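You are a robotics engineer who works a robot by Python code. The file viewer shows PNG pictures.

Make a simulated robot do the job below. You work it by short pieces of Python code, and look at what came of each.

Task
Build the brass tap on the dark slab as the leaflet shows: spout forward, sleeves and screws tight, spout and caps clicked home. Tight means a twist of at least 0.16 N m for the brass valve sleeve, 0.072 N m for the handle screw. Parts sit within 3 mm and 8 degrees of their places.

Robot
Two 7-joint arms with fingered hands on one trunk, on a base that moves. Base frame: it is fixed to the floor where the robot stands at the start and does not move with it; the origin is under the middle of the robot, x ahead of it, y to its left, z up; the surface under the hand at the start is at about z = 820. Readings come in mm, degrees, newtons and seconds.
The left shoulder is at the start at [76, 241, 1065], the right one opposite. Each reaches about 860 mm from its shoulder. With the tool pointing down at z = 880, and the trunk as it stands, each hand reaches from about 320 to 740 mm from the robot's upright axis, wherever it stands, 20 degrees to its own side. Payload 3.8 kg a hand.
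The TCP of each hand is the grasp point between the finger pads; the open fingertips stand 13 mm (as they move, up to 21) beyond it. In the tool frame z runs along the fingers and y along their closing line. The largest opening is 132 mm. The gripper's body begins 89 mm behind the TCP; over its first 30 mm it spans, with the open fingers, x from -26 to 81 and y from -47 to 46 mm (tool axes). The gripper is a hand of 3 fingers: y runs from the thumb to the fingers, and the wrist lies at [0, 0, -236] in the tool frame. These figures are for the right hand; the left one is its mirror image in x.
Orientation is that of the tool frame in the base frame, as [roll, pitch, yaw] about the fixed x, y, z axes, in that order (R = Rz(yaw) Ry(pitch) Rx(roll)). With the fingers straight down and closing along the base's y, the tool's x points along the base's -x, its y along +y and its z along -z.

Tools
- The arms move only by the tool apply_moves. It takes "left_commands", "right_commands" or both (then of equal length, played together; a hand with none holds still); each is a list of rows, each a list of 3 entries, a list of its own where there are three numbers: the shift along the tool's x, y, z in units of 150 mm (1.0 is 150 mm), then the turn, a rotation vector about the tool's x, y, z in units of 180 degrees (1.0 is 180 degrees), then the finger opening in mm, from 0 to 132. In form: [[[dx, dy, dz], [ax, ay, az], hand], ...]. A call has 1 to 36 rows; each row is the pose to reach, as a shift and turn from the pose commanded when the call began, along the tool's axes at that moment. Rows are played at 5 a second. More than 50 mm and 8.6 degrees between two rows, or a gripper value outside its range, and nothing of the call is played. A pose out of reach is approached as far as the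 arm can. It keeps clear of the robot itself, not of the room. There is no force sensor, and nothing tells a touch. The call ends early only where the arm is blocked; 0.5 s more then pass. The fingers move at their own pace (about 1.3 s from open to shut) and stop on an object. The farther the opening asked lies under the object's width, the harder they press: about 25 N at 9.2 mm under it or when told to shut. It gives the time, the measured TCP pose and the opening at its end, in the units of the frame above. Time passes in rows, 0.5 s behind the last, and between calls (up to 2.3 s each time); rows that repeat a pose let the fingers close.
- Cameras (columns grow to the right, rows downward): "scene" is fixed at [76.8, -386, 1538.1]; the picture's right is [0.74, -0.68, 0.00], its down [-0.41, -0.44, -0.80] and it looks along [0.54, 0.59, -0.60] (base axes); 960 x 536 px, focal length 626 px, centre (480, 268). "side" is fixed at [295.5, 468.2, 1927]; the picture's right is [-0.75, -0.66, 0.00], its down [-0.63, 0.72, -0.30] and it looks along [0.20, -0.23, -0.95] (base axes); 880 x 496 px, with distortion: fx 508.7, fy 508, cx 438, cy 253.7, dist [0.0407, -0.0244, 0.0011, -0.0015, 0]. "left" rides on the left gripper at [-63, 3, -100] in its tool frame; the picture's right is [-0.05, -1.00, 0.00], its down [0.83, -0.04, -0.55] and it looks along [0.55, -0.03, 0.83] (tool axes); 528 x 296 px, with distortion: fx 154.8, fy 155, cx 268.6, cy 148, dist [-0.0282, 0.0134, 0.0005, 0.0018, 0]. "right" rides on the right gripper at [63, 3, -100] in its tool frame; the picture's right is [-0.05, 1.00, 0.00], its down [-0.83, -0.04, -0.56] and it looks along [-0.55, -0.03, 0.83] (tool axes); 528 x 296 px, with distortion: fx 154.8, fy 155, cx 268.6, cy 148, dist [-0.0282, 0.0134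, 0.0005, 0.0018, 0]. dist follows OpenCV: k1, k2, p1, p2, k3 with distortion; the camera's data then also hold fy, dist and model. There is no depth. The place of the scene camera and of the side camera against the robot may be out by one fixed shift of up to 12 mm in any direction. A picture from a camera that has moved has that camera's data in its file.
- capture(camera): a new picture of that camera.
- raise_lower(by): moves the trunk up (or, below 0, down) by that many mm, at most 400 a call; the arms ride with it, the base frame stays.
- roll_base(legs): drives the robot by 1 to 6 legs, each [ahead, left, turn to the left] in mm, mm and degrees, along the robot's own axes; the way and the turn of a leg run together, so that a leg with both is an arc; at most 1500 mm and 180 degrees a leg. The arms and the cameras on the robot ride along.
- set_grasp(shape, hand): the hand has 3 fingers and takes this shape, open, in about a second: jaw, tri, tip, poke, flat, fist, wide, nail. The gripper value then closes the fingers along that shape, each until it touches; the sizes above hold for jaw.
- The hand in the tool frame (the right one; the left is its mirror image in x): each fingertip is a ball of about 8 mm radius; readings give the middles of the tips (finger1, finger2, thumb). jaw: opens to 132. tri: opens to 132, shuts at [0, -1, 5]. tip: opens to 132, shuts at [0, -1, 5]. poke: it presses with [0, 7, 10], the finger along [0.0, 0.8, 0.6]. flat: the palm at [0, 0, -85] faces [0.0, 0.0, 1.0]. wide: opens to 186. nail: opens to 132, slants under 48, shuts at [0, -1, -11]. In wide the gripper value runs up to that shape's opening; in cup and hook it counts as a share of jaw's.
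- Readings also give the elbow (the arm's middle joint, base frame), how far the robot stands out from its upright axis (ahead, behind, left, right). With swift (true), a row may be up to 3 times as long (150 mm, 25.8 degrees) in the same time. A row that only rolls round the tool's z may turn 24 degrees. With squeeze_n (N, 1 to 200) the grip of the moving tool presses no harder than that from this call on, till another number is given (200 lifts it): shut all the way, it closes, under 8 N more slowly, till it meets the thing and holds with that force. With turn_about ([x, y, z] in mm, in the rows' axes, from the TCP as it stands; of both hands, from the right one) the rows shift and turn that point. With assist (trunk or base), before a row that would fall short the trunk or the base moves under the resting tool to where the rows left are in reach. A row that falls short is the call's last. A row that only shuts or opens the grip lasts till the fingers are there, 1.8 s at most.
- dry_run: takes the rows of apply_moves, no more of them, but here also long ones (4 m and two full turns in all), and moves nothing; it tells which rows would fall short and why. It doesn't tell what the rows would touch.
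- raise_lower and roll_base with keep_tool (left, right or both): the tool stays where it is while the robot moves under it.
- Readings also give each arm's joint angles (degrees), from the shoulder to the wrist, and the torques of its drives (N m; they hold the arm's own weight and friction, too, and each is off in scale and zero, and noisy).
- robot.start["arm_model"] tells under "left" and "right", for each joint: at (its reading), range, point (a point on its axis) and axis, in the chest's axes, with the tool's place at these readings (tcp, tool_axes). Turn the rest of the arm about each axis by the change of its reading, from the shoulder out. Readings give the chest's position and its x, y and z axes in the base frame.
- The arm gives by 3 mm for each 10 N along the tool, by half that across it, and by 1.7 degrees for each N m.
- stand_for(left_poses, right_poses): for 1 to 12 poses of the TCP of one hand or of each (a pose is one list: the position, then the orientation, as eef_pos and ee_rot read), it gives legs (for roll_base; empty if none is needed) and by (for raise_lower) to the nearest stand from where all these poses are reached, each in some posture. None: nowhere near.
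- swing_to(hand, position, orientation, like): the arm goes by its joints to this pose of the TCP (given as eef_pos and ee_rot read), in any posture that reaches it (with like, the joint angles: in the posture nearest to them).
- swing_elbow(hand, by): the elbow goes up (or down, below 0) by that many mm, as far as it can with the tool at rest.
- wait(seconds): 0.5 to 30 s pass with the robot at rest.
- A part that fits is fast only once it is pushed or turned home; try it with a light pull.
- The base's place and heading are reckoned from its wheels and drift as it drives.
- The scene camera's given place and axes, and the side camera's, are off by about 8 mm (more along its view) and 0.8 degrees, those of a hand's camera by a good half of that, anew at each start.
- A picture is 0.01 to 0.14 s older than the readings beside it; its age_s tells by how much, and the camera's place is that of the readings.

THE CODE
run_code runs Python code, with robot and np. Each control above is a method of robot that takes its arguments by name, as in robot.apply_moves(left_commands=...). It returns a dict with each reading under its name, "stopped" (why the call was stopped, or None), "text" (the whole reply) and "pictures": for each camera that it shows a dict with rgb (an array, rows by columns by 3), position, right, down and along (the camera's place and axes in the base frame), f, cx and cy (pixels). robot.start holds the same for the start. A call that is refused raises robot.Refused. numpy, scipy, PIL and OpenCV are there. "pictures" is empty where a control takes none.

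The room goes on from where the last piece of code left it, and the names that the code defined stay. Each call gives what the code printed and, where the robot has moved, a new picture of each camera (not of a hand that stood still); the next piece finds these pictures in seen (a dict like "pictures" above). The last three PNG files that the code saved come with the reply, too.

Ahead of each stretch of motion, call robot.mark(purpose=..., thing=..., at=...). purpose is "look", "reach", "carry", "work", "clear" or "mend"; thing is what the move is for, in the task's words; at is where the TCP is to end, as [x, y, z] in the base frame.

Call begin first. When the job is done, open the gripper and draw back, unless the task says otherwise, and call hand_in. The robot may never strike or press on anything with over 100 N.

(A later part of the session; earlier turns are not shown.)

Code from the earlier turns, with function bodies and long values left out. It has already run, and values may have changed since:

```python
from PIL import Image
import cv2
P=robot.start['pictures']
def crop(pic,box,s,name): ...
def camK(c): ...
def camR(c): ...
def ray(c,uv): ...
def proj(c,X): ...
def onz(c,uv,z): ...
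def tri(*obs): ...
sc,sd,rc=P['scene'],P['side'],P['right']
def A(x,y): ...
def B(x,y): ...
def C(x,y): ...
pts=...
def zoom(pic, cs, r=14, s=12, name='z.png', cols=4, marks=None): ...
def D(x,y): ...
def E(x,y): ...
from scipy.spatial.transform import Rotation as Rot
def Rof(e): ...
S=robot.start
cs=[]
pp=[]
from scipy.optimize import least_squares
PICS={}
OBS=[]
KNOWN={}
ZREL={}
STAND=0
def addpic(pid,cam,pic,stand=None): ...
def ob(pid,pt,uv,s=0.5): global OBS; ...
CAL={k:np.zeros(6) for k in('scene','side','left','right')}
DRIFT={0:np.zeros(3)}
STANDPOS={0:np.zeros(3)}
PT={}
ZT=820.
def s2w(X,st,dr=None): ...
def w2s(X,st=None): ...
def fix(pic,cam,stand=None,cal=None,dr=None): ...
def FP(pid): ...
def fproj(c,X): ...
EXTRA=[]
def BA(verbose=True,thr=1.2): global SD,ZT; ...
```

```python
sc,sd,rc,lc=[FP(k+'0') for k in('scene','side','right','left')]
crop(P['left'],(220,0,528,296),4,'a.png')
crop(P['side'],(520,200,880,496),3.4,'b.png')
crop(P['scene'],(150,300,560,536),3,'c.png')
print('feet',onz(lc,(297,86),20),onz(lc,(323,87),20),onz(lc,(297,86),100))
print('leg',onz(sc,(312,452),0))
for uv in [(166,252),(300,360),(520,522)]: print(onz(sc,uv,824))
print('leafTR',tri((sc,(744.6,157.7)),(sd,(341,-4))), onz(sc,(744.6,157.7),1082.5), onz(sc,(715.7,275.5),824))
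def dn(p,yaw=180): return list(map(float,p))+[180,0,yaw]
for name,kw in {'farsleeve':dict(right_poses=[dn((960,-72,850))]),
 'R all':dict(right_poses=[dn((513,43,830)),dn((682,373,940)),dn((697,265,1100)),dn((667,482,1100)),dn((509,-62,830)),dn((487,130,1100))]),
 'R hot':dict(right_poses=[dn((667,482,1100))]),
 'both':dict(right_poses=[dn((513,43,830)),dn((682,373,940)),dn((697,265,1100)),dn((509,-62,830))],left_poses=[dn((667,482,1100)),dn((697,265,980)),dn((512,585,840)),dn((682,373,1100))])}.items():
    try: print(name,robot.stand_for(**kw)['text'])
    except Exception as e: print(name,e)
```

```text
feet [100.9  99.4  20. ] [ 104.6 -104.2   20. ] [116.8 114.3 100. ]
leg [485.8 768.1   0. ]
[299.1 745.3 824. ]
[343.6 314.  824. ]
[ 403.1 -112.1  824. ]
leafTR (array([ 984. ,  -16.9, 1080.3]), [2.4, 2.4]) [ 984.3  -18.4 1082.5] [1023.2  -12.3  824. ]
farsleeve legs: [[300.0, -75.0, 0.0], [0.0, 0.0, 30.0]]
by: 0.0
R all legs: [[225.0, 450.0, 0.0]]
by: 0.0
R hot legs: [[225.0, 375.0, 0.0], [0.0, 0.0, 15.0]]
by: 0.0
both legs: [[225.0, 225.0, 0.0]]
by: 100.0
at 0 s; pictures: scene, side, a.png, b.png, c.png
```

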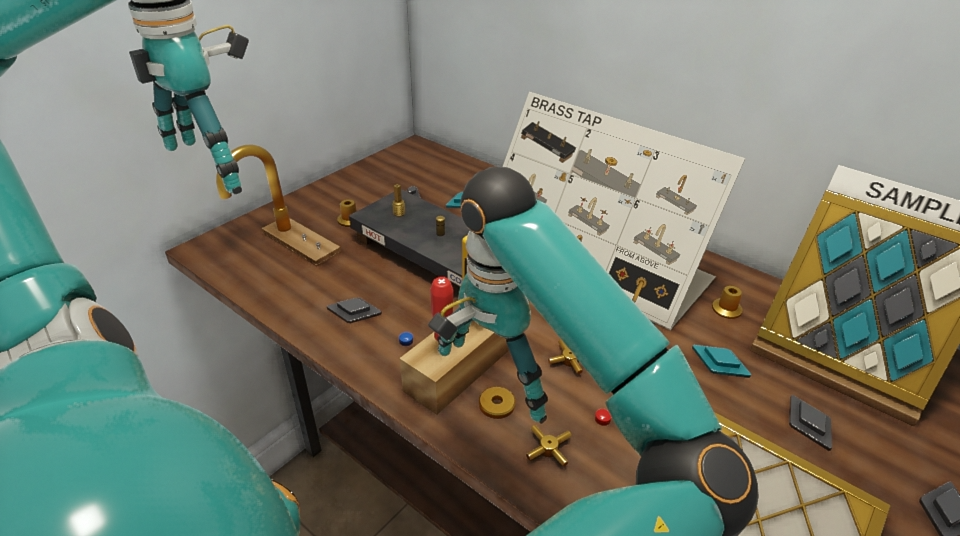

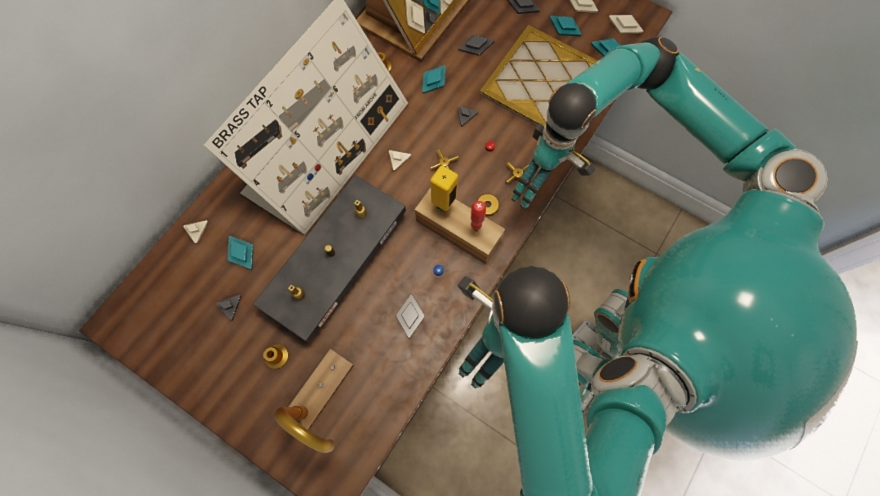

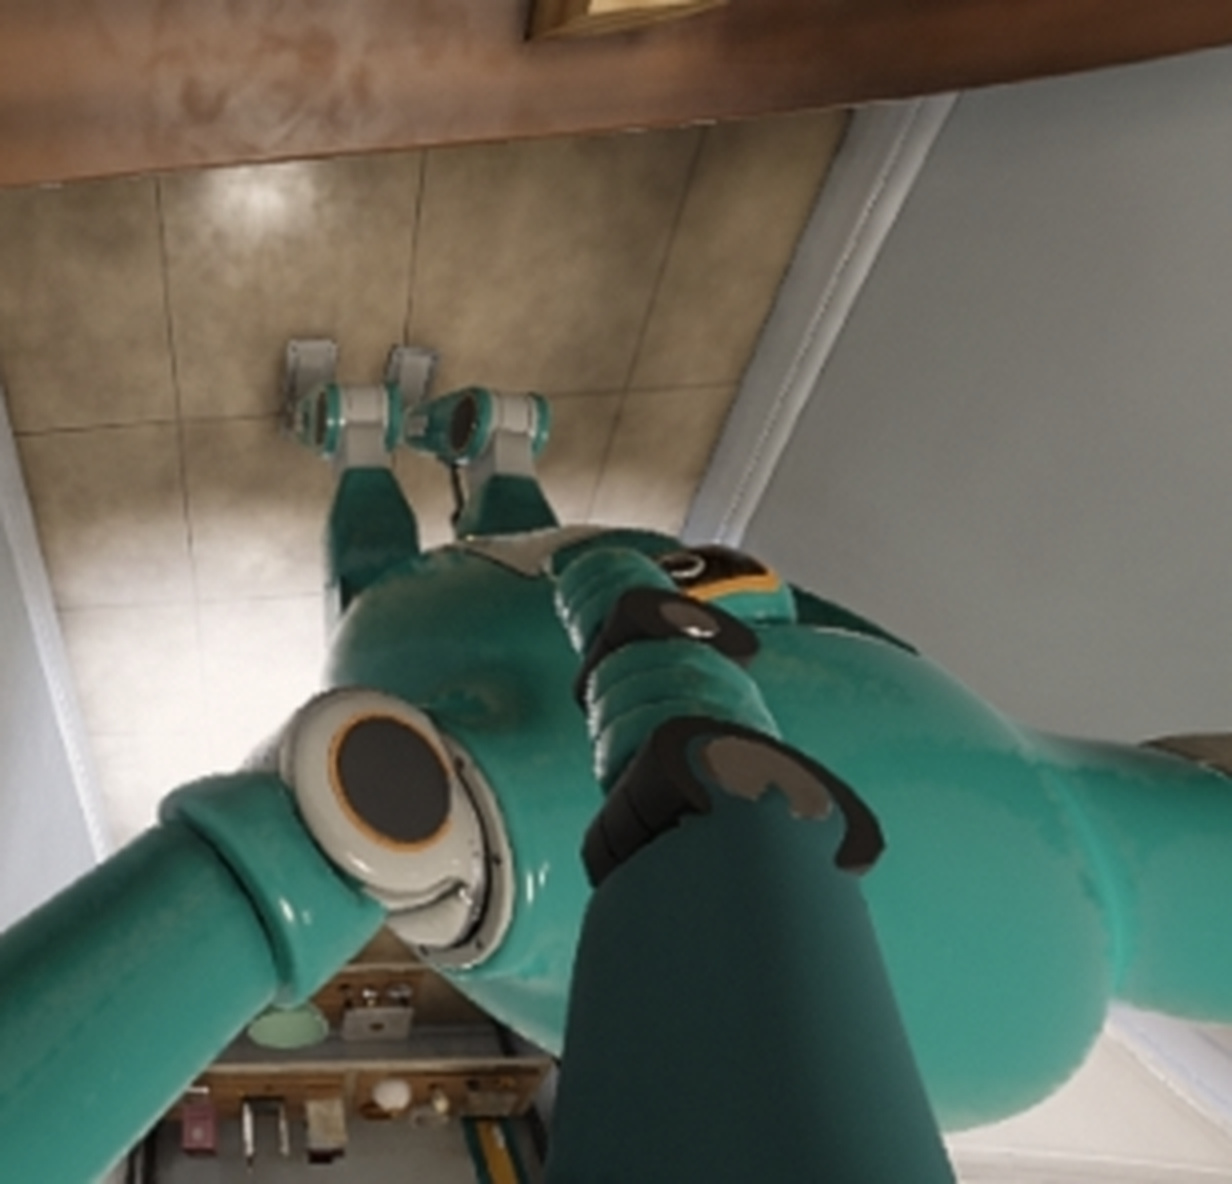

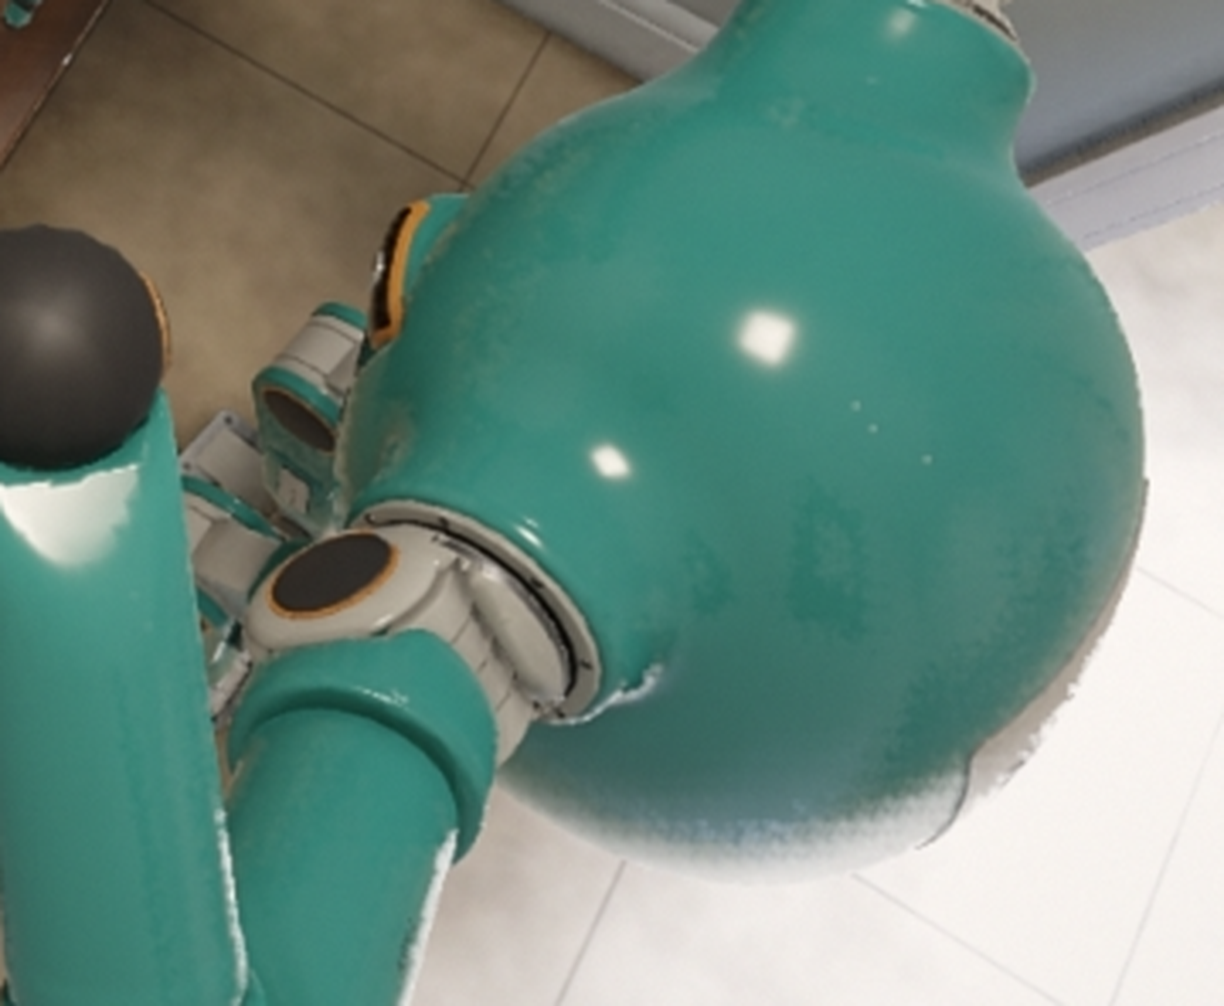

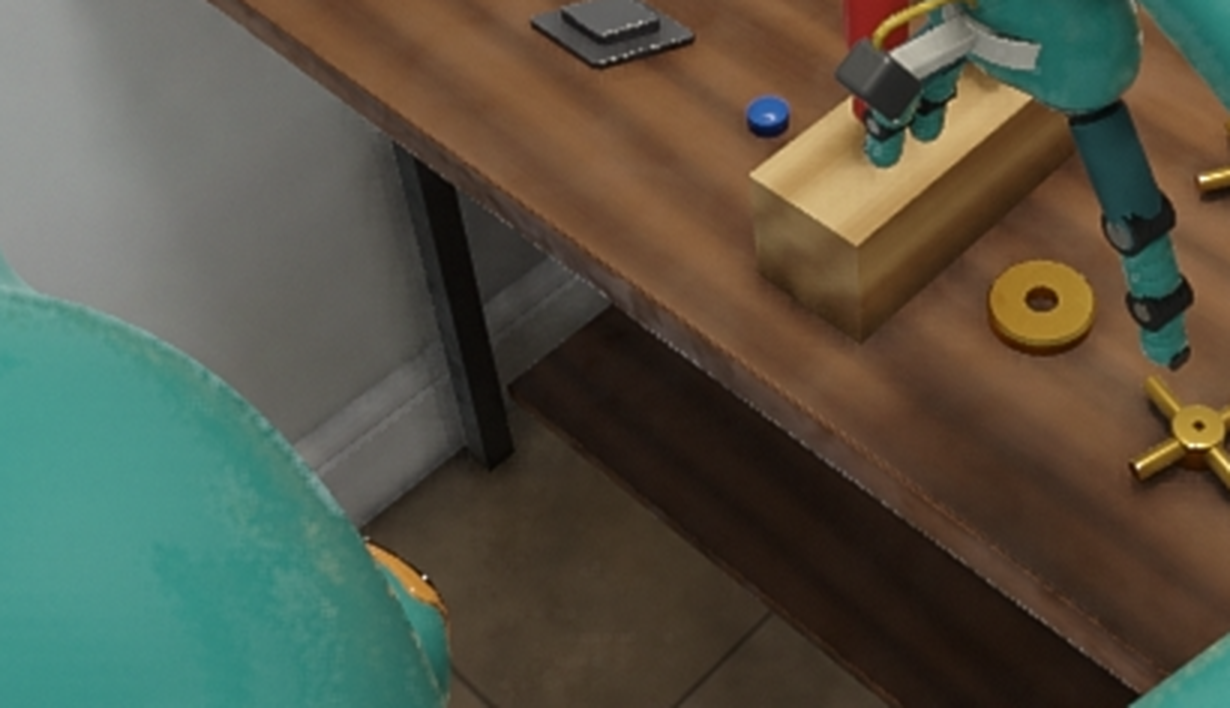

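```python
for uv in [(270.7,475),(305,450)]: print('wall foot scene',onz(sc,uv,0))
for uv in [(211,52),(250,205),(232,130)]: print('wall foot left',onz(lc,uv,0))
for uv in [(416,136),(166,252),(290,194)]: print('table left edge',onz(sc,uv,824))
print(onz(sd,(80,332),824),onz(sd,(280,494),824), onz(sd,(366,486),824))
# torso sphere
sil=[(sd,(520+x/3.4,200+y/3.4)) for x,y in[(1143,450),(1100,280),(1060,700),(800,882),(620,845),(480,185),(590,110)]]+[(sc,(150+x/3,300+y/3)) for x,y in[(100,312),(220,390),(330,495)]]+[(lc,(220+x/4,y/4)) for x,y in[(900,650),(1000,725),(1080,1060),(960,1128)]]
def f(p):
    r=[]
    for c,uv in sil:
        o,v=ray(c,uv); d=p[:3]-o; r.append(np.linalg.norm(d-v*(d@v))-p[3])
    return r
r=least_squares(f,[0,0,1050,200.]);print(r.x,r.fun)
AM=S['arm_model']
def fk(h,q):
    m=AM[h]; R=np.eye(3);t=np.zeros(3);pts=[];axs=[]
    for a,p,q0,qq in zip(m['axis'],m['point'],m['at'],q):
        a=np.array(a)/np.linalg.norm(a);p=np.array(p); pts.append(R@p+t);axs.append(R@a)
        Rj=Rot.from_rotvec(a*np.radians(qq-q0)).as_matrix(); t=R@(p-Rj@p)+t; R=R@Rj
    T=np.array(m['tool_axes']).T
    return R@np.array(m['tcp'])+t,R@T,np.array(pts),np.array(axs)
def chest(s): return np.array(s['chest position']),np.array(s['chest axes']).T
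cp,cR=chest(S)
for h in('left','right'):
    p,R,pts_,ax=fk(h,S[h+'_joint angles']); W=pts_@cR.T+cp; print(h,cR@p+cp,'\n',W,np.linalg.norm(W[3]-W[1]),np.linalg.norm(W[5]-W[3]))
# spout geometry
zoom([sc,sd,sc,sd],[(283,228),(300,413),(226,197),(329,444)],r=22,s=7,name='a.png',cols=2)
```

```text
wall foot scene [359.9 778.7   0. ]
wall foot scene [474.4 788.    0. ]
wall foot left [296.4 741.   -0. ]
wall foot left [-1417.5   488.2     0. ]
wall foot left [-318.3  637.5    0. ]
table left edge [973.7 825.2 824. ]
table left edge [299.1 745.3 824. ]
table left edge [585.8 780.9 824. ]
[976.3 841.9 824. ] [427.3 783.  824. ] [310.5 663.4 824. ]
[-12.7  23.5 992.6 192.7] [-10.8   2.8 -16.8  11.7   8.7  -7.8   5.9  -6.6  -8.4  -6.5   1.5   9.2  13.    4.1]
left [ 291.   328.7 1187.9] 
 [[  58.9  173.6 1065.4]
 [  76.3  240.4 1064.7]
 [  70.5  316.4 1124.2]
 [  78.3  482.  1280.2]
 [ 148.6  446.3 1341.1]
 [ 290.9  328.9 1424.3]
 [ 291.   328.9 1369.3]] 323.802321909616 299.05073537190236
right [439.  -19.2 987.3] 
 [[  58.9 -174.2 1065.4]
 [  87.8 -234.9 1080.8]
 [ 181.6 -258.2 1081. ]
 [ 407.1 -286.8 1094.3]
 [ 437.3 -202.2 1137.5]
 [ 438.9  -19.1 1223.6]
 [ 438.9  -19.1 1168.6]] 323.757620316545 299.00845739934573
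at 0 s; pictures: a.png
```

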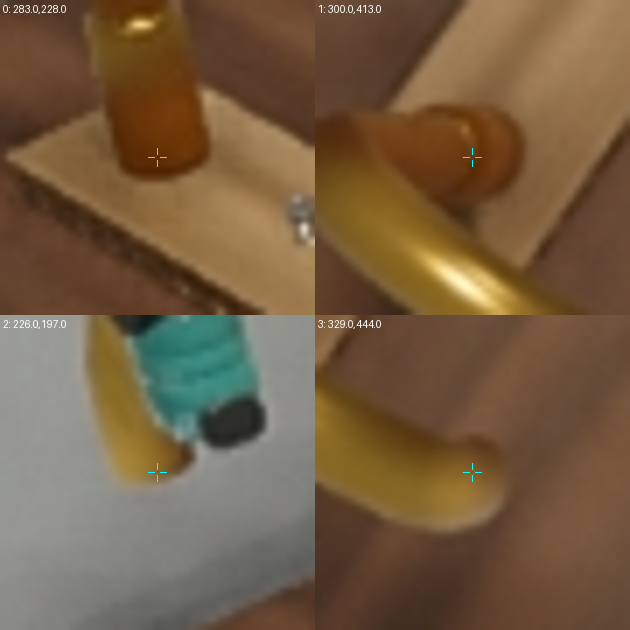

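```python
from scipy.ndimage import map_coordinates, gaussian_filter
from PIL import ImageDraw
def lab(c):
    im=c['rgb'].astype(np.float32)
    return im
def edges(c,uv,nrm,search=2.,wt=None):
    im=lab(c); ts=np.arange(-search-.6,search+.61,.15)
    tan=np.c_[-nrm[:,1],nrm[:,0]]; prof=0
    for o in(-.5,0,.5):
        Q=uv[:,None,:]+nrm[:,None,:]*ts[None,:,None]+o*tan[:,None,:]
        prof=prof+np.stack([map_coordinates(im[...,k],[Q[...,1],Q[...,0]],order=1,mode='nearest') for k in range(3)],-1)/3
    d=prof[:,8:]-prof[:,:-8]; tt=ts[4:-4]
    g=np.linalg.norm(d,axis=-1) if wt is None else np.maximum(d@np.array(wt,float),0)
    i=g.argmax(1); out=[]
    for k,j in enumerate(i):
        w=np.maximum(g[k]-.6*g[k,j],0); a=j;b=j
        while a>0 and w[a-1]>0:a-=1
        while b<len(tt)-1 and w[b+1]>0:b+=1
        out.append((w[a:b+1]@tt[a:b+1])/(w[a:b+1].sum()+1e-9))
    return np.array(out),g.max(1)
def circ(X,r,ang,ax=None):
    a=np.radians(ang); Q=r*np.c_[np.cos(a),np.sin(a),0*a]
    return np.array(X)+(Q if ax is None else Q@ax.T)
DBG=[]
def tile(c,ctr,r,s,lines=(),dots=(),txt=''):
    x0,y0=int(round(ctr[0]))-r,int(round(ctr[1]))-r
    im=Image.fromarray(c['rgb']).crop((x0,y0,x0+2*r+1,y0+2*r+1)).resize((int((2*r+1)*s),)*2,Image.BICUBIC); d=ImageDraw.Draw(im)
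    T=lambda u:[((p[0]-x0+.5)*s,(p[1]-y0+.5)*s) for p in np.atleast_2d(u)]
    for L in lines: d.line(T(L),fill=(0,255,255))
    for p in (T(dots) if len(dots) else []): d.ellipse([p[0]-1.2,p[1]-1.2,p[0]+1.2,p[1]+1.2],fill=(255,0,255))
    d.text((3,3),f"{txt} o=({x0},{y0}) s={s:.1f}",fill=(255,255,255)); return im
def sheet(tiles,name='z.png',cols=3):
    W=max(t.width for t in tiles); rows=(len(tiles)+cols-1)//cols
    out=Image.new('RGB',(W*min(cols,len(tiles)),W*rows))
    for i,t in enumerate(tiles): out.paste(t,((i%cols)*W,(i//cols)*W))
    out.save(name)
def cfit(c,X,r,arc=None,search=1.8,fixr=False,wt=None,txt='',W=400):
    # horizontal circle at height X[2]; arc: (from,to) degrees, 0 = the side far from the camera
    X=np.array(X,float); v=X-c['position']; a0=np.degrees(np.arctan2(v[1],v[0]))
    ang=a0+(np.arange(0,360,7.5) if arc is None else np.concatenate([np.arange(a,b+.1,6.) for a,b in np.atleast_2d(arc)]))
    p=np.array([X[0],X[1],r])
    for it in range(4):
        cx=np.r_[p[:2],X[2]]; uv=fproj(c,circ(cx,p[2],ang)); t=fproj(c,circ(cx,p[2],ang+1))-uv; n=np.c_[t[:,1],-t[:,0]]; n/=np.linalg.norm(n,axis=1)[:,None]
        n*=np.sign(((uv-proj(c,cx))*n).sum(1))[:,None]
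        d,g=edges(c,uv,n,search if it<2 else min(search,1.2),wt); tgt=uv+n*d[:,None]; w=np.minimum(g/np.median(g),1)
        f=lambda q:np.r_[w*((fproj(c,circ(np.r_[q[:2],X[2]],q[2],ang))-tgt)*n).sum(1),(q[2]-r)*(100 if fixr else 1e-3)]
        rs=least_squares(f,p,loss='cauchy',f_scale=.3); p=rs.x
    cx=np.r_[p[:2],X[2]]; u=proj(c,cx); L=fproj(c,circ(cx,p[2],np.arange(0,361,6))); rr=int(np.abs(L-u).max()*1.5+5)
    DBG.append(tile(c,u,rr,W/(2*rr+1),[L],tgt,f"{txt} r={p[2]:.1f}"))
    return u,cx,p[2],float(np.median(np.abs(rs.fun)))
DBG.clear()
for c in(sc,sd,rc):
    print('ring',cfit(c,PT['ring'],27,txt='ring',wt=(-1,-1,0)),cfit(c,PT['ring'],7.5,txt='hole',wt=(1,1,0)))
for c in(sc,sd): print('slvL',cfit(c,PT['sleeveL_top'],14,txt='slv',search=1.2))
print('flange',cfit(sd,np.r_[PT['sleeveL_top'][:2],827],25,arc=(60,300),txt='slv',wt=(-1,-1,0)))
sheet(DBG,'a.png')
print('spout base',tri((sc,(283.3,226.5)),(sd,(301.5,412.5))),'tip',tri((sc,(225.3,195)),(sd,(328.5,443.5))))
```

```text
ring (array([496.8, 399.4]), array([512.4,  43. , 831.3]), np.float64(25.01736808738607), 0.12376245410069647) (array([496.8, 399.3]), array([512.5,  43.1, 831.3]), np.float64(8.025554775635776), 0.03571070899304731)
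ring (array([487.3, 203.7]), array([512.9,  44. , 831.3]), np.float64(24.966280921479466), 0.05668488922373398) (array([487.4, 203.6]), array([512.9,  43.7, 831.3]), np.float64(7.969841010365476), 0.054897989036145685)
ring (array([304.8, 130. ]), array([513.1,  42.7, 831.3]), np.float64(25.053699480093975), 0.09138549088065555) (array([304.9, 130.1]), array([513.3,  42.9, 831.3]), np.float64(8.157893645776143), 0.0868687383368999)
slvL (array([346.6, 202.9]), array([625.3, 605.5, 864.5]), np.float64(14.191593932878602), 0.16749466364806642)
slvL (array([270. , 353.8]), array([628.2, 607. , 864.5]), np.float64(13.814622220170557), 0.09741268311044289)
flange (array([275.5, 355.8]), array([628.1, 607. , 827. ]), np.float64(24.8188769261868), 0.07176782344883832)
spout base (array([501.3, 648.4, 840.9]), [0.7, 0.7]) tip (array([404.3, 634.5, 959. ]), [1.7, 1.7])
at 0 s; pictures: a.png
```

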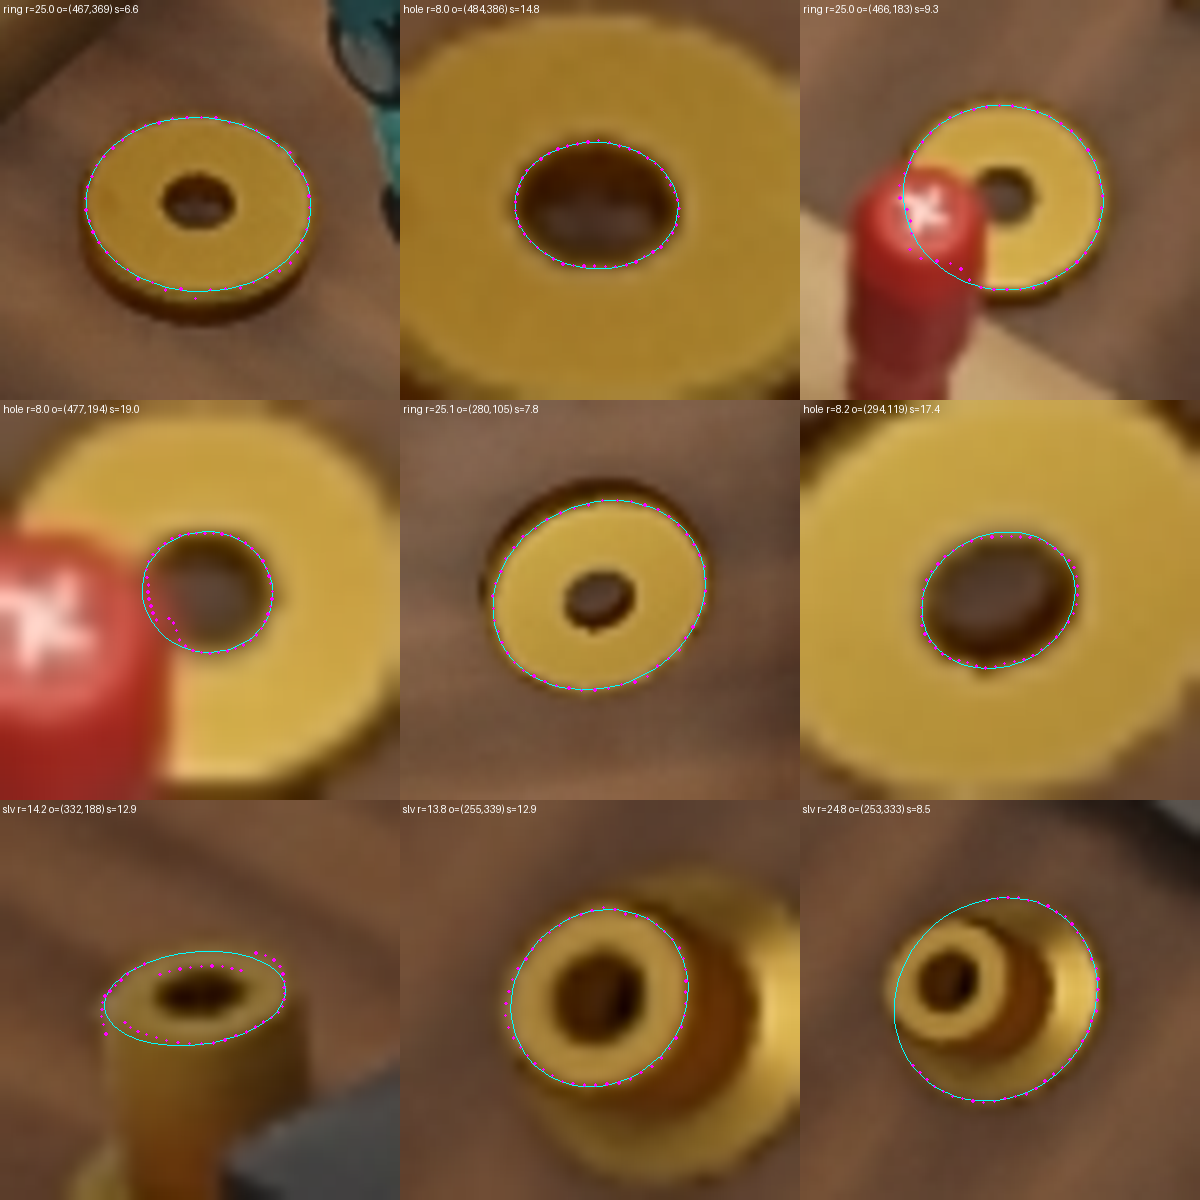

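```python
import time
def Bp(x,y): return B(x,y)
zs=886
cor={'FL':B(283,738),'BL':B(58,586),'BR':B(484,43),'FR':B(693,173)}
for k,v in cor.items(): print(k,onz(sd,v,zs))
print('cold top',onz(sd,B(493,159),942),'hot base',onz(sd,B(243,540),zs),'mid base',onz(sc,A(1061,476),zs),onz(sd,B(379,366),zs))
print('hot base tri',tri((sc,A(870,385)),(sd,B(244,541))),'hot thread top',tri((sc,A(867,335)),(sd,B(234,532))))
print('yellow',tri((sd,C(352,371)),(rc,E(1050,937))))
print('spout apex?',[ (z,proj(sc,[450,641,z])) for z in(1010,1020,1030)])
def ik(h,p,R,cp,cR,q0,elb=None,it=60):
    lo,hi=np.array(AM[h]['range']).T; pl=cR.T@(np.array(p,float)-cp); Rl=cR.T@R
    def f(q):
        a,b,pts_,ax=fk(h,q); r=np.r_[a-pl,Rot.from_matrix(b@Rl.T).as_rotvec()*300]
        if elb is not None: r=np.r_[r,0.01*(pts_[3]-cR.T@(elb-cp))]
        else: r=np.r_[r,0.002*(q-q0)]
        return r
    rs=least_squares(f,np.clip(q0,lo+.1,hi-.1),bounds=(lo,hi),max_nfev=it)
    a,b,pts_,ax=fk(h,rs.x); return rs.x,np.linalg.norm(rs.fun[:6]),pts_@cR.T+cp
def Rdown(yaw,tilt=0,az=0):
    # yaw: direction (deg, base) of the tool's y axis; tilt: lean of the wrist toward azimuth az
    y=np.array([np.cos(np.radians(yaw)),np.sin(np.radians(yaw)),0]); z=np.array([0,0,-1.]); R=np.c_[np.cross(y,z),y,z]
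    a=np.array([-np.sin(np.radians(az)),np.cos(np.radians(az)),0])
    return Rot.from_rotvec(a*np.radians(tilt)).as_matrix()@R
def standchest(x,y,th):
    Rz=Rot.from_euler('z',th,degrees=True).as_matrix(); return Rz@cp+np.array([x,y,0]),Rz@cR,Rz@np.array([-10,0,993])+np.array([x,y,0])
def segd(a,b,p):
    t=np.clip((p-a)@(b-a)/((b-a)@(b-a)),0,1); return np.linalg.norm(a+t*(b-a)-p)
T=[('left','ring',(513,43,830),Rdown(90)),('left','mid',(682,373,1060),Rdown(98)),('left','spout',(501,648,980),Rdown(98)),('left','screw',(518,544,845),Rdown(98)),
('left','h1',(509,-62,832),Rdown(90)),('left','h2',(658,30,832),Rdown(90)),('left','red',(606,-79,830),Rdown(90)),('left','drv',(487,130,990),Rdown(90)),('left','drvcold',(697,265,1120),Rdown(90)),('left','drvhot',(667,482,1120),Rdown(90)),('left','blue',(495,239,830),Rdown(90)),
('right','ring',(513,43,830),Rdown(90)),('right','mid',(682,373,930),Rdown(90)),('right','cold',(697,265,970),Rdown(90)),('right','far',(960,-72,850),Rdown(125,35,215)),('right','h1',(509,-62,832),Rdown(90)),('right','blue',(495,239,830),Rdown(90)),('right','drv',(487,130,990),Rdown(90)),('right','drvcold',(697,265,1120),Rdown(90))]
for st in[(180,150,0),(185,170,3)]:
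    c_,R_,tor=standchest(*st); print('stand',st)
    for h,n,p,R in T:
        sh=c_+R_@np.array([36,240*(1 if h=='left' else -1),10]); w=np.array(p)-236*R[:,2]; out=[]
        for e in([0,0,300],[0,300,150],[0,300,-50]):
            q,err,W=ik(h,p,R,c_,R_,np.array([100,60,-20,70,60,-100,0.]) if h=='right' else np.array([100,70,20,70,-60,100,0.]),elb=(sh+w)/2+np.array(e)*[1,1 if h=='left' else -1,1])
            out.append(f"err{err:.0f} elb{W[3].round().tolist()} q{q[:6].round().astype(int).tolist()} tor{min(segd(W[2],W[3],tor),segd(W[3],W[5],tor))-195:.0f}")
        print(h[0],n,'d=%.0f'%np.linalg.norm(w-sh),' | '.join(out[:2]))
```

```text
FL [585.6 537.2 886. ]
BL [721.6 557.2 886. ]
BR [770.3 207.9 886. ]
FR [636.1 189.8 886. ]
cold top [697.3 265.  942. ] hot base [670.5 482.  886. ] mid base [677.3 367.6 886. ] [684.3 373.6 886. ]
hot base tri (array([669.9, 482.9, 879.3]), [2.3, 2.3]) hot thread top (array([668.9, 482.3, 904.2]), [1.2, 1.2])
yellow (array([ 568.1,  140. , 1046.5]), [0.2, 0.2])
spout apex? [(1010, array([242.2, 159.9])), (1020, array([240.9, 154.8])), (1030, array([239.6, 149.7]))]
stand (180, 150, 0)
l ring d=431 err0 elb[449.0, 215.0, 1302.0] q[169, 7, -129, 105, -25, 33] tor97 | err0 elb[556.0, 302.0, 1209.0] q[142, 21, -102, 106, -71, 59] tor119
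l mid d=482 err0 elb[436.0, 541.0, 1318.0] q[170, 68, -133, 94, -47, 82] tor163 | err0 elb[457.0, 569.0, 1274.0] q[156, 73, -110, 94, -56, 91] tor167
l spout d=385 err0 elb[220.0, 602.0, 1307.0] q[54, 147, -46, 115, -45, 68] tor146 | err0 elb[203.0, 674.0, 1209.0] q[95, 133, -65, 116, -64, 89] tor154
l screw d=303 err0 elb[333.0, 578.0, 1314.0] q[18, 147, -24, 131, -51, 35] tor149 | err0 elb[283.0, 682.0, 1204.0] q[64, 121, -51, 133, -77, 64] tor162
l h1 d=517 err0 elb[450.0, 167.0, 1251.0] q[163, -4, -121, 82, -27, 47] tor81 | err0 elb[517.0, 207.0, 1198.0] q[146, 3, -102, 82, -59, 61] tor93
l h2 d=538 err0 elb[532.0, 252.0, 1223.0] q[149, 12, -126, 75, -37, 54] tor106 | err0 elb[571.0, 300.0, 1162.0] q[134, 19, -101, 75, -67, 69] tor116
l red d=584 err0 elb[483.0, 163.0, 1191.0] q[151, -7, -126, 57, -26, 60] tor76 | err0 elb[525.0, 197.0, 1149.0] q[138, -1, -103, 57, -59, 71] tor86
l drv d=381 err0 elb[458.0, 399.0, 1354.0] q[170, 42, -108, 120, -43, 61] tor143 | err0 elb[475.0, 407.0, 1338.0] q[165, 44, -103, 120, -47, 64] tor145
l drvcold d=540 err0 elb[459.0, 446.0, 1345.0] q[170, 50, -128, 77, -36, 88] tor150 | err0 elb[492.0, 476.0, 1304.0] q[158, 55, -105, 78, -50, 97] tor156
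l drvhot d=509 err0 elb[403.0, 603.0, 1285.0] q[170, 82, -124, 86, -56, 101] tor169 | err0 elb[408.0, 608.0, 1275.0] q[166, 83, -117, 87, -58, 103] tor170
l blue d=281 err0 elb[471.0, 352.0, 1342.0] q[170, 32, -144, 138, -63, 20] tor131 | err0 elb[547.0, 502.0, 1199.0] q[133, 56, -104, 140, -88, 63] tor150
r ring d=288 err0 elb[501.0, -131.0, 1309.0] q[161, 46, -137, 137, 104, -34] tor148 | err0 elb[537.0, -226.0, 1195.0] q[132, 61, -104, 138, 93, -64] tor160
r mid d=636 err0 elb[485.0, 148.0, 1150.0] q[146, -12, -134, 18, 162, -88] tor68 | err0 elb[494.0, 142.0, 1143.0] q[141, -9, -102, 19, 129, -91] tor73
r cold d=582 err0 elb[498.0, 52.0, 1273.0] q[159, 12, -132, 60, 160, -72] tor106 | err0 elb[545.0, 8.0, 1228.0] q[145, 20, -102, 60, 127, -82] tor118
r far d=595 err0 elb[570.0, -180.0, 1148.0] q[127, 48, -133, 50, 164, -35] tor150 | err0 elb[563.0, -216.0, 1100.0] q[113, 54, -96, 51, 121, -44] tor154
r h1 d=253 err1 elb[447.0, -351.0, 1027.0] q[73, 75, -40, 144, 88, -98] tor162 | err0 elb[447.0, -351.0, 1021.0] q[71, 75, -39, 144, 88, -99] tor161
r blue d=406 err0 elb[490.0, 41.0, 1291.0] q[161, 15, -120, 112, 130, -38] tor111 | err0 elb[556.0, -13.0, 1216.0] q[142, 23, -102, 112, 107, -58] tor122
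r drv d=355 err0 elb[454.0, -140.0, 1351.0] q[170, 49, -110, 126, 135, -61] tor151 | err0 elb[483.0, -153.0, 1322.0] q[161, 51, -100, 126, 129, -68] tor153
r drvcold d=635 err0 elb[481.0, 74.0, 1277.0] q[162, 8, -132, 30, 164, -100] tor100 | err0 elb[502.0, 58.0, 1262.0] q[155, 12, -102, 30, 135, -104] tor106
stand (185, 170, 3)
l ring d=454 err0 elb[452.0, 235.0, 1288.0] q[167, 4, -124, 99, -28, 37] tor93 | err0 elb[544.0, 306.0, 1206.0] q[143, 15, -101, 100, -69, 60] tor110
l mid d=491 err0 elb[434.0, 537.0, 1331.0] q[170, 60, -133, 92, -42, 79] tor159 | err0 elb[463.0, 576.0, 1276.0] q[153, 67, -106, 92, -56, 91] tor164
l spout d=374 err0 elb[220.0, 617.0, 1315.0] q[48, 147, -37, 117, -43, 67] tor146 | err0 elb[207.0, 701.0, 1208.0] q[92, 128, -59, 119, -64, 89] tor158
l screw d=298 err0 elb[334.0, 601.0, 1310.0] q[12, 147, -12, 131, -53, 37] tor150 | err0 elb[295.0, 704.0, 1200.0] q[28, 118, -11, 132, -76, 65] tor163
l h1 d=541 err0 elb[438.0, 177.0, 1234.0] q[164, -9, -119, 73, -25, 51] tor71 | err0 elb[499.0, 212.0, 1188.0] q[147, -3, -101, 74, -57, 63] tor82
l h2 d=560 err0 elb[511.0, 245.0, 1215.0] q[151, 3, -129, 67, -28, 56] tor93 | err0 elb[558.0, 298.0, 1154.0] q[134, 11, -101, 68, -65, 71] tor105
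l red d=608 err0 elb[460.0, 163.0, 1164.0] q[152, -17, -131, 44, -17, 65] tor60 | err0 elb[499.0, 193.0, 1131.0] q[138, -10, -102, 44, -56, 74] tor71
l drv d=402 err0 elb[452.0, 398.0, 1353.0] q[170, 36, -106, 115, -41, 60] tor137 | err0 elb[473.0, 408.0, 1336.0] q[165, 37, -100, 115, -46, 65] tor139
l drvcold d=553 err0 elb[455.0, 441.0, 1348.0] q[170, 43, -128, 73, -31, 87] tor144 | err0 elb[493.0, 477.0, 1303.0] q[156, 49, -102, 74, -50, 97] tor151
l drvhot d=512 err0 elb[401.0, 607.0, 1303.0] q[170, 75, -125, 86, -51, 97] tor167 | err0 elb[413.0, 620.0, 1279.0] q[161, 78, -111, 86, -57, 102] tor168
l blue d=301 err0 elb[479.0, 382.0, 1329.0] q[166, 31, -135, 135, -65, 26] tor131 | err0 elb[548.0, 501.0, 1200.0] q[134, 49, -102, 136, -86, 63] tor141
r ring d=262 err0 elb[514.0, -140.0, 1303.0] q[160, 54, -140, 143, 97, -37] tor155 | err0 elb[540.0, -228.0, 1190.0] q[131, 69, -105, 144, 91, -65] tor165
r mid d=607 err0 elb[501.0, 142.0, 1223.0] q[155, 0, -134, 47, 164, -74] tor88 | err0 elb[541.0, 110.0, 1191.0] q[143, 7, -103, 47, 129, -82] tor99
r cold d=554 err0 elb[501.0, 60.0, 1301.0] q[164, 18, -137, 71, 163, -66] tor114 | err0 elb[563.0, 0.0, 1242.0] q[146, 29, -103, 72, 126, -80] tor130
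r far d=581 err0 elb[575.0, -184.0, 1157.0] q[127, 57, -132, 57, 160, -33] tor158 | err0 elb[565.0, -220.0, 1107.0] q[112, 63, -96, 57, 121, -43] tor160
r h1 d=234 err11 elb[434.0, -321.0, 945.0] q[50, 66, -12, 144, 86, -115] tor152 | err11 elb[434.0, -321.0, 945.0] q[50, 66, -12, 144, 86, -115] tor152
r blue d=376 err0 elb[467.0, 83.0, 1320.0] q[169, 14, -129, 118, 142, -27] tor108 | err0 elb[574.0, -4.0, 1221.0] q[142, 29, -103, 119, 104, -57] tor130
r drv d=329 err0 elb[468.0, -144.0, 1344.0] q[170, 57, -110, 132, 133, -63] tor156 | err0 elb[484.0, -151.0, 1328.0] q[165, 58, -104, 132, 130, -66] tor158
r drvcold d=609 err0 elb[483.0, 59.0, 1319.0] q[167, 19, -133, 49, 163, -92] tor115 | err0 elb[522.0, 32.0, 1291.0] q[157, 24, -104, 49, 136, -99] tor124
at 0 s; pictures: none, as the robot has not moved
```

```python
LAST=S; CMD={}; GRIP={'left':132.,'right':132.}; LOG=[]
for h in('left','right'):
    p,R,_,_=fk(h,S[h+'_joint angles']); CMD[h]=(cR@p+cp,Rdown(90))
def meas(h,r=None):
    r=LAST if r is None else r
    return np.array(r[h+'_eef_pos'],float),Rof(r[h+'_ee_rot'])
def rv(R): return np.degrees(Rot.from_matrix(R).as_rotvec())
def plan(h,wps,start=None,acc=14.):
    """wps: dicts p,R (optional), g (opening from this leg on), v (mm/row), b (blend radius), w (deg/row)"""
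    p0,R0=CMD[h] if start is None else start
    Ps=[p0];Rs=[R0];Gs=[GRIP[h]];V=[];Bl=[0];Wm=[]
    for w in wps:
        Ps.append(np.array(w.get('p',Ps[-1]),float));Rs.append(w.get('R',Rs[-1]));Gs.append(w.get('g',Gs[-1]));V.append(w.get('v',42));Bl.append(w.get('b',30));Wm.append(w.get('w',7.8))
    n=len(wps); L=[np.linalg.norm(Ps[i+1]-Ps[i]) for i in range(n)]
    rs=[Rot.from_matrix(Rs[i].T@Rs[i+1]).as_rotvec() for i in range(n)]
    def lin(u):
        i=min(int(u),n-1); t=u-i; return Ps[i]+t*(Ps[i+1]-Ps[i]),Rs[i]@Rot.from_rotvec(rs[i]*t).as_matrix()
    def at(u):
        k=int(round(u))
        if 0<k<n and Bl[k]>0:
            a=min(.5,Bl[k]/max(L[k-1],1e-6));b=min(.5,Bl[k]/max(L[k],1e-6))
            if k-a<u<k+b:
                t=.5*(u-(k-a))/a if u<k else .5+.5*(u-k)/b
                (pa,Ra),(pb,Rb)=lin(k-a),lin(k+b)
                ra,rb=Rot.from_matrix(Rs[k].T@Ra).as_rotvec(),Rot.from_matrix(Rs[k].T@Rb).as_rotvec()
                return (1-t)**2*pa+2*t*(1-t)*Ps[k]+t*t*pb,Rs[k]@Rot.from_rotvec((1-t)**2*ra+t*t*rb).as_matrix()
        return lin(u)
    us=np.linspace(0,n,n*120+1); Q=[at(u) for u in us]
    seg=np.minimum((us[:-1]+1e-9).astype(int),n-1)
    dp=np.array([np.linalg.norm(Q[i+1][0]-Q[i][0]) for i in range(len(us)-1)]); dr=np.array([np.linalg.norm(rv(Q[i][1].T@Q[i+1][1])) for i in range(len(us)-1)])
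    ds=np.maximum(np.maximum(dp,dr*42/np.array(Wm)[seg]),1e-7)
    vm=ds/np.maximum(np.maximum(dp/np.array(V)[seg],dr/np.array(Wm)[seg]),1e-9); v=np.r_[0,np.minimum(vm[1:],vm[:-1]),0]
    for i in range(len(ds)): v[i+1]=min(v[i+1],np.sqrt(v[i]**2+2*acc*ds[i]))
    for i in range(len(ds)-1,-1,-1): v[i]=min(v[i],np.sqrt(v[i+1]**2+2*acc*ds[i]))
    t=np.r_[0,np.cumsum(2*ds/(v[1:]+v[:-1]+1e-9))]; N=max(1,int(np.ceil(t[-1]-1e-6)))
    out=[]
    for k in range(1,N+1):
        u=np.interp(k*t[-1]/N,t,us); p,R=at(u); out.append((p,R,Gs[min(int(u-1e-9),n-1)+1]))
    return out
def torows(h,seq):
    p0,R0=CMD[h]
    return [[(R0.T@(p-p0)/150).tolist(),(rv(R0.T@R)/180).tolist(),float(g)] for p,R,g in seq]
def report(r,hs):
    for h in hs:
        p,R=meas(h,r); print(f"{h} t={r['t']} p={p} err={p-CMD[h][0]} rerr={np.round(rv(R@CMD[h][1].T),2).tolist()} w={r[h+'_width']} elb={r[h+'_elbow']}\n   q={r[h+'_joint angles']} tips={r[h+'_fingertips']}\n   tq={r[h+'_joint torques']}")
    if r['stopped']: print('STOPPED',r['stopped'])
def play(left=None,right=None,quiet=False,**kw):
    global LAST
    seqs={h:list(s) for h,s in(('left',left),('right',right)) if s}
    N=max(len(s) for s in seqs.values())
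    for s in seqs.values(): s+= [s[-1]]*(N-len(s))
    k=int(np.ceil(N/36)); cuts=np.linspace(0,N,k+1).round().astype(int)
    for a,b in zip(cuts[:-1],cuts[1:]):
        r=robot.apply_moves(**{h+'_commands':torows(h,s[a:b]) for h,s in seqs.items()},**kw); LAST=r; LOG.append(r)
        for h,s in seqs.items(): CMD[h]=s[b-1][:2]; GRIP[h]=s[b-1][2]
        if r['stopped']: print(r['text']); break
    if not quiet: report(r,seqs)
    return r
def dry(left=None,right=None):
    kw={}
    for h,s in(('left',left),('right',right)):
        if s:
            idx=np.unique(np.linspace(0,len(s)-1,min(36,len(s))).round().astype(int)); kw[h+'_commands']=torows(h,[s[i] for i in idx])
    print(robot.dry_run(**kw)['text'])
def hold(h,g,n=1): return [(CMD[h][0],CMD[h][1],g)]*n
ring=np.array([512.8,43.2,831.3])
sq=plan('right',[dict(p=[500,25,940],R=Rdown(170),g=76),dict(p=[ring[0],ring[1],885],R=Rdown(188))])
print(len(sq)); dry(right=sq)
robot.mark(purpose='reach',thing='brass ring for the spout',at=[513,43,843])
r=play(right=sq); print(r['text']); print(r['pictures'].keys())
```

```text
16
every row is in reach
right fingertips at the last pose, as now bent (base frame): [[441.0, 21.0, 880.0], [438.0, 45.0, 880.0], [587.0, 54.0, 881.0]]
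right t=3.7 p=[512.8  43.9 883.8] err=[ 0.   0.7 -1.2] rerr=[-0.03, 0.2, 0.1] w=76.2 elb=[411.6, -236.5, 1090.9]
   q=[114.7, 30.1, -68.6, 80.8, 90.0, -96.0, -112.6] tips=[[11.6, 44.9, 5.8], [-12.0, 45.2, 6.2], [-0.5, -47.4, 3.9]]
   tq=[14.85, 6.09, 5.99, -0.22, -0.08, 0.15, 0.08]
t: 3.7
left_eef_pos: [292.3, 329.2, 1188.1]
left_ee_rot: [180.0, 0.1, 180.0]
left_width: 132.1
left_shape: jaw
left_fingertips: [[-12.5, 74.1, 4.7], [12.4, 74.2, 5.0], [0.1, -74.8, 3.3]]
left_joint angles: [50.9, 132.1, 18.3, 104.5, -36.0, 114.0, -50.4]
left_joint torques: [2.62, 8.23, 3.37, -3.39, -0.07, 0.04, -0.01]
left_elbow: [79.4, 483.2, 1280.3]
right_eef_pos: [512.8, 43.9, 883.8]
right_ee_rot: [179.8, 0.0, -81.9]
right_width: 76.2
right_shape: jaw
right_fingertips: [[11.6, 44.9, 5.8], [-12.0, 45.2, 6.2], [-0.5, -47.4, 3.9]]
right_joint angles: [114.7, 30.1, -68.6, 80.8, 90.0, -96.0, -112.6]
right_joint torques: [14.85, 6.09, 5.99, -0.22, -0.08, 0.15, 0.08]
right_elbow: [411.6, -236.5, 1090.9]
right joints allow a turn about the tool's z of: [280.0, -60.0]
trunk travel left (down, up): [-375.0, 107.0]
robot x, y, heading: [-0.5, 0.7, -0.2]
stands out: [589.0, 280.0, 563.0, 313.0]
chest position: [41.6, -0.3, 1076.3]
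chest axes: [[0.8945, 0.0, -0.4472], [0.0, 1.0, -0.0001], [0.4472, 0.0, 0.8945]]
dict_keys([])
at 4 s; pictures: scene, right, side
```

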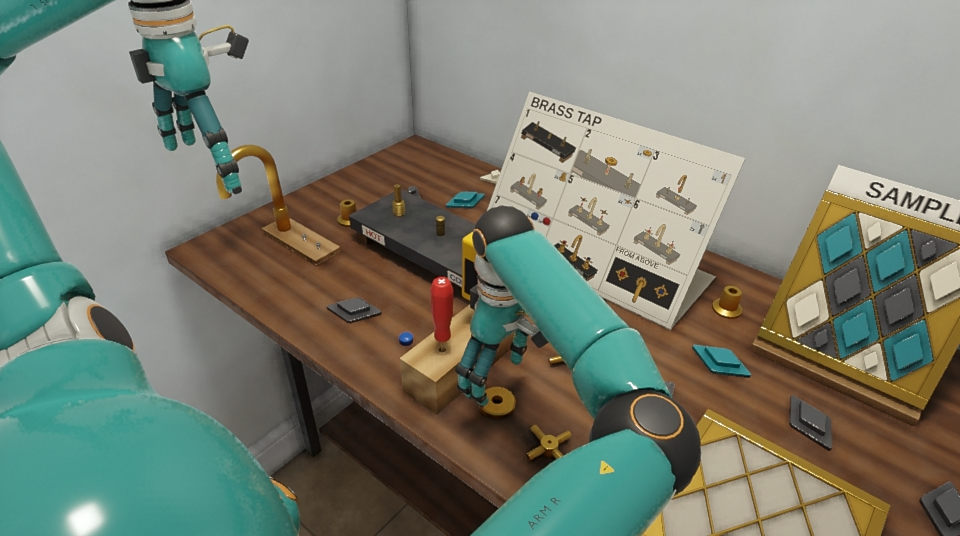

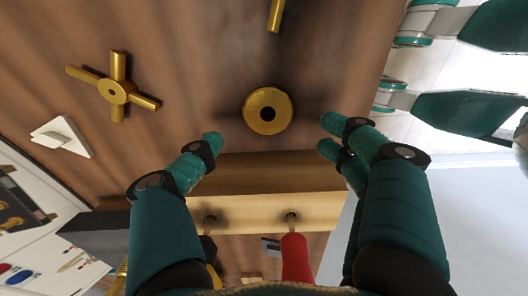

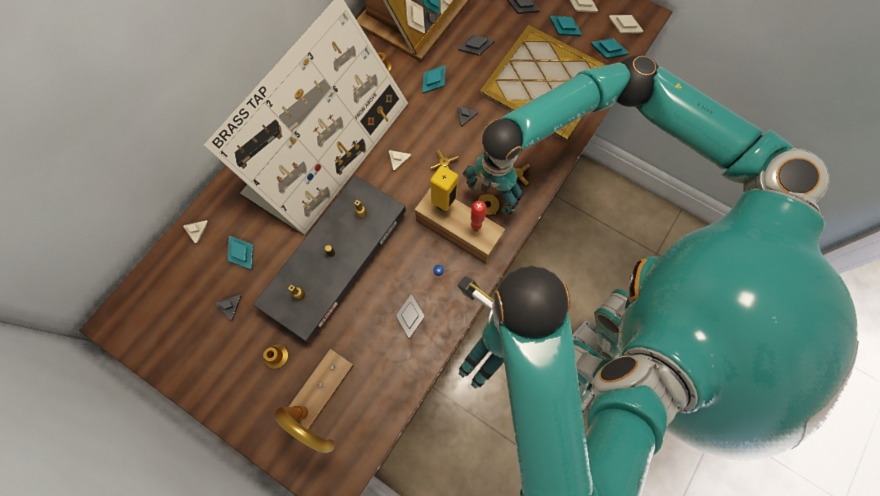

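```python
def camoff(pic,h,r=None):
    p,R=meas(h,r); return R.T@(pic['position']-p), np.round(R.T@camR(pic),4).T.tolist()
print(camoff(P['right'],'right',S)); print(camoff(seen['right'],'right'))
def fkb(h,r=None):
    r=LAST if r is None else r
    c_,R_=chest(r); p,R,_,_=fk(h,r[h+'_joint angles']); return R_@p+c_,R_@R
print(fkb('right')[0], seen['right']['position'])
addpic('right1','right',seen['right']); addpic('scene1','scene',seen['scene']); addpic('side1','side',seen['side'])
c=FP('right1'); DBG.clear()
print(cfit(c,PT['ring'],8,txt='hole',wt=(1,1,0),search=3))
print(cfit(c,PT['h2'],10,txt='h2',search=2))
sheet(DBG,'a.png')
crop(seen['right'],(0,0,300,170),4.5,'b.png')
crop(seen['right'],(150,130,400,296),5,'c.png')
```

```text
(array([  62.3,    4. , -101.3]), [[-0.0523, 0.9987, -0.0016], [-0.8306, -0.0444, -0.555], [-0.5543, -0.0277, 0.8319]])
(array([  63.2,    2.6, -100.9]), [[-0.0534, 0.9986, -0.0021], [-0.8307, -0.0456, -0.555], [-0.5543, -0.028, 0.8318]])
[513.6  43.5 884.1] [519.5 -19.  984.7]
(array([267.3, 113.8]), array([517.1,  42.3, 831.3]), np.float64(8.273206969204171), 0.05210873210531759)
(array([111.8,  91.6]), array([662.4,  29.1, 838.9]), np.float64(11.647485725225854), 0.060772736385435074)
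at 4 s; pictures: a.png, b.png, c.png
```

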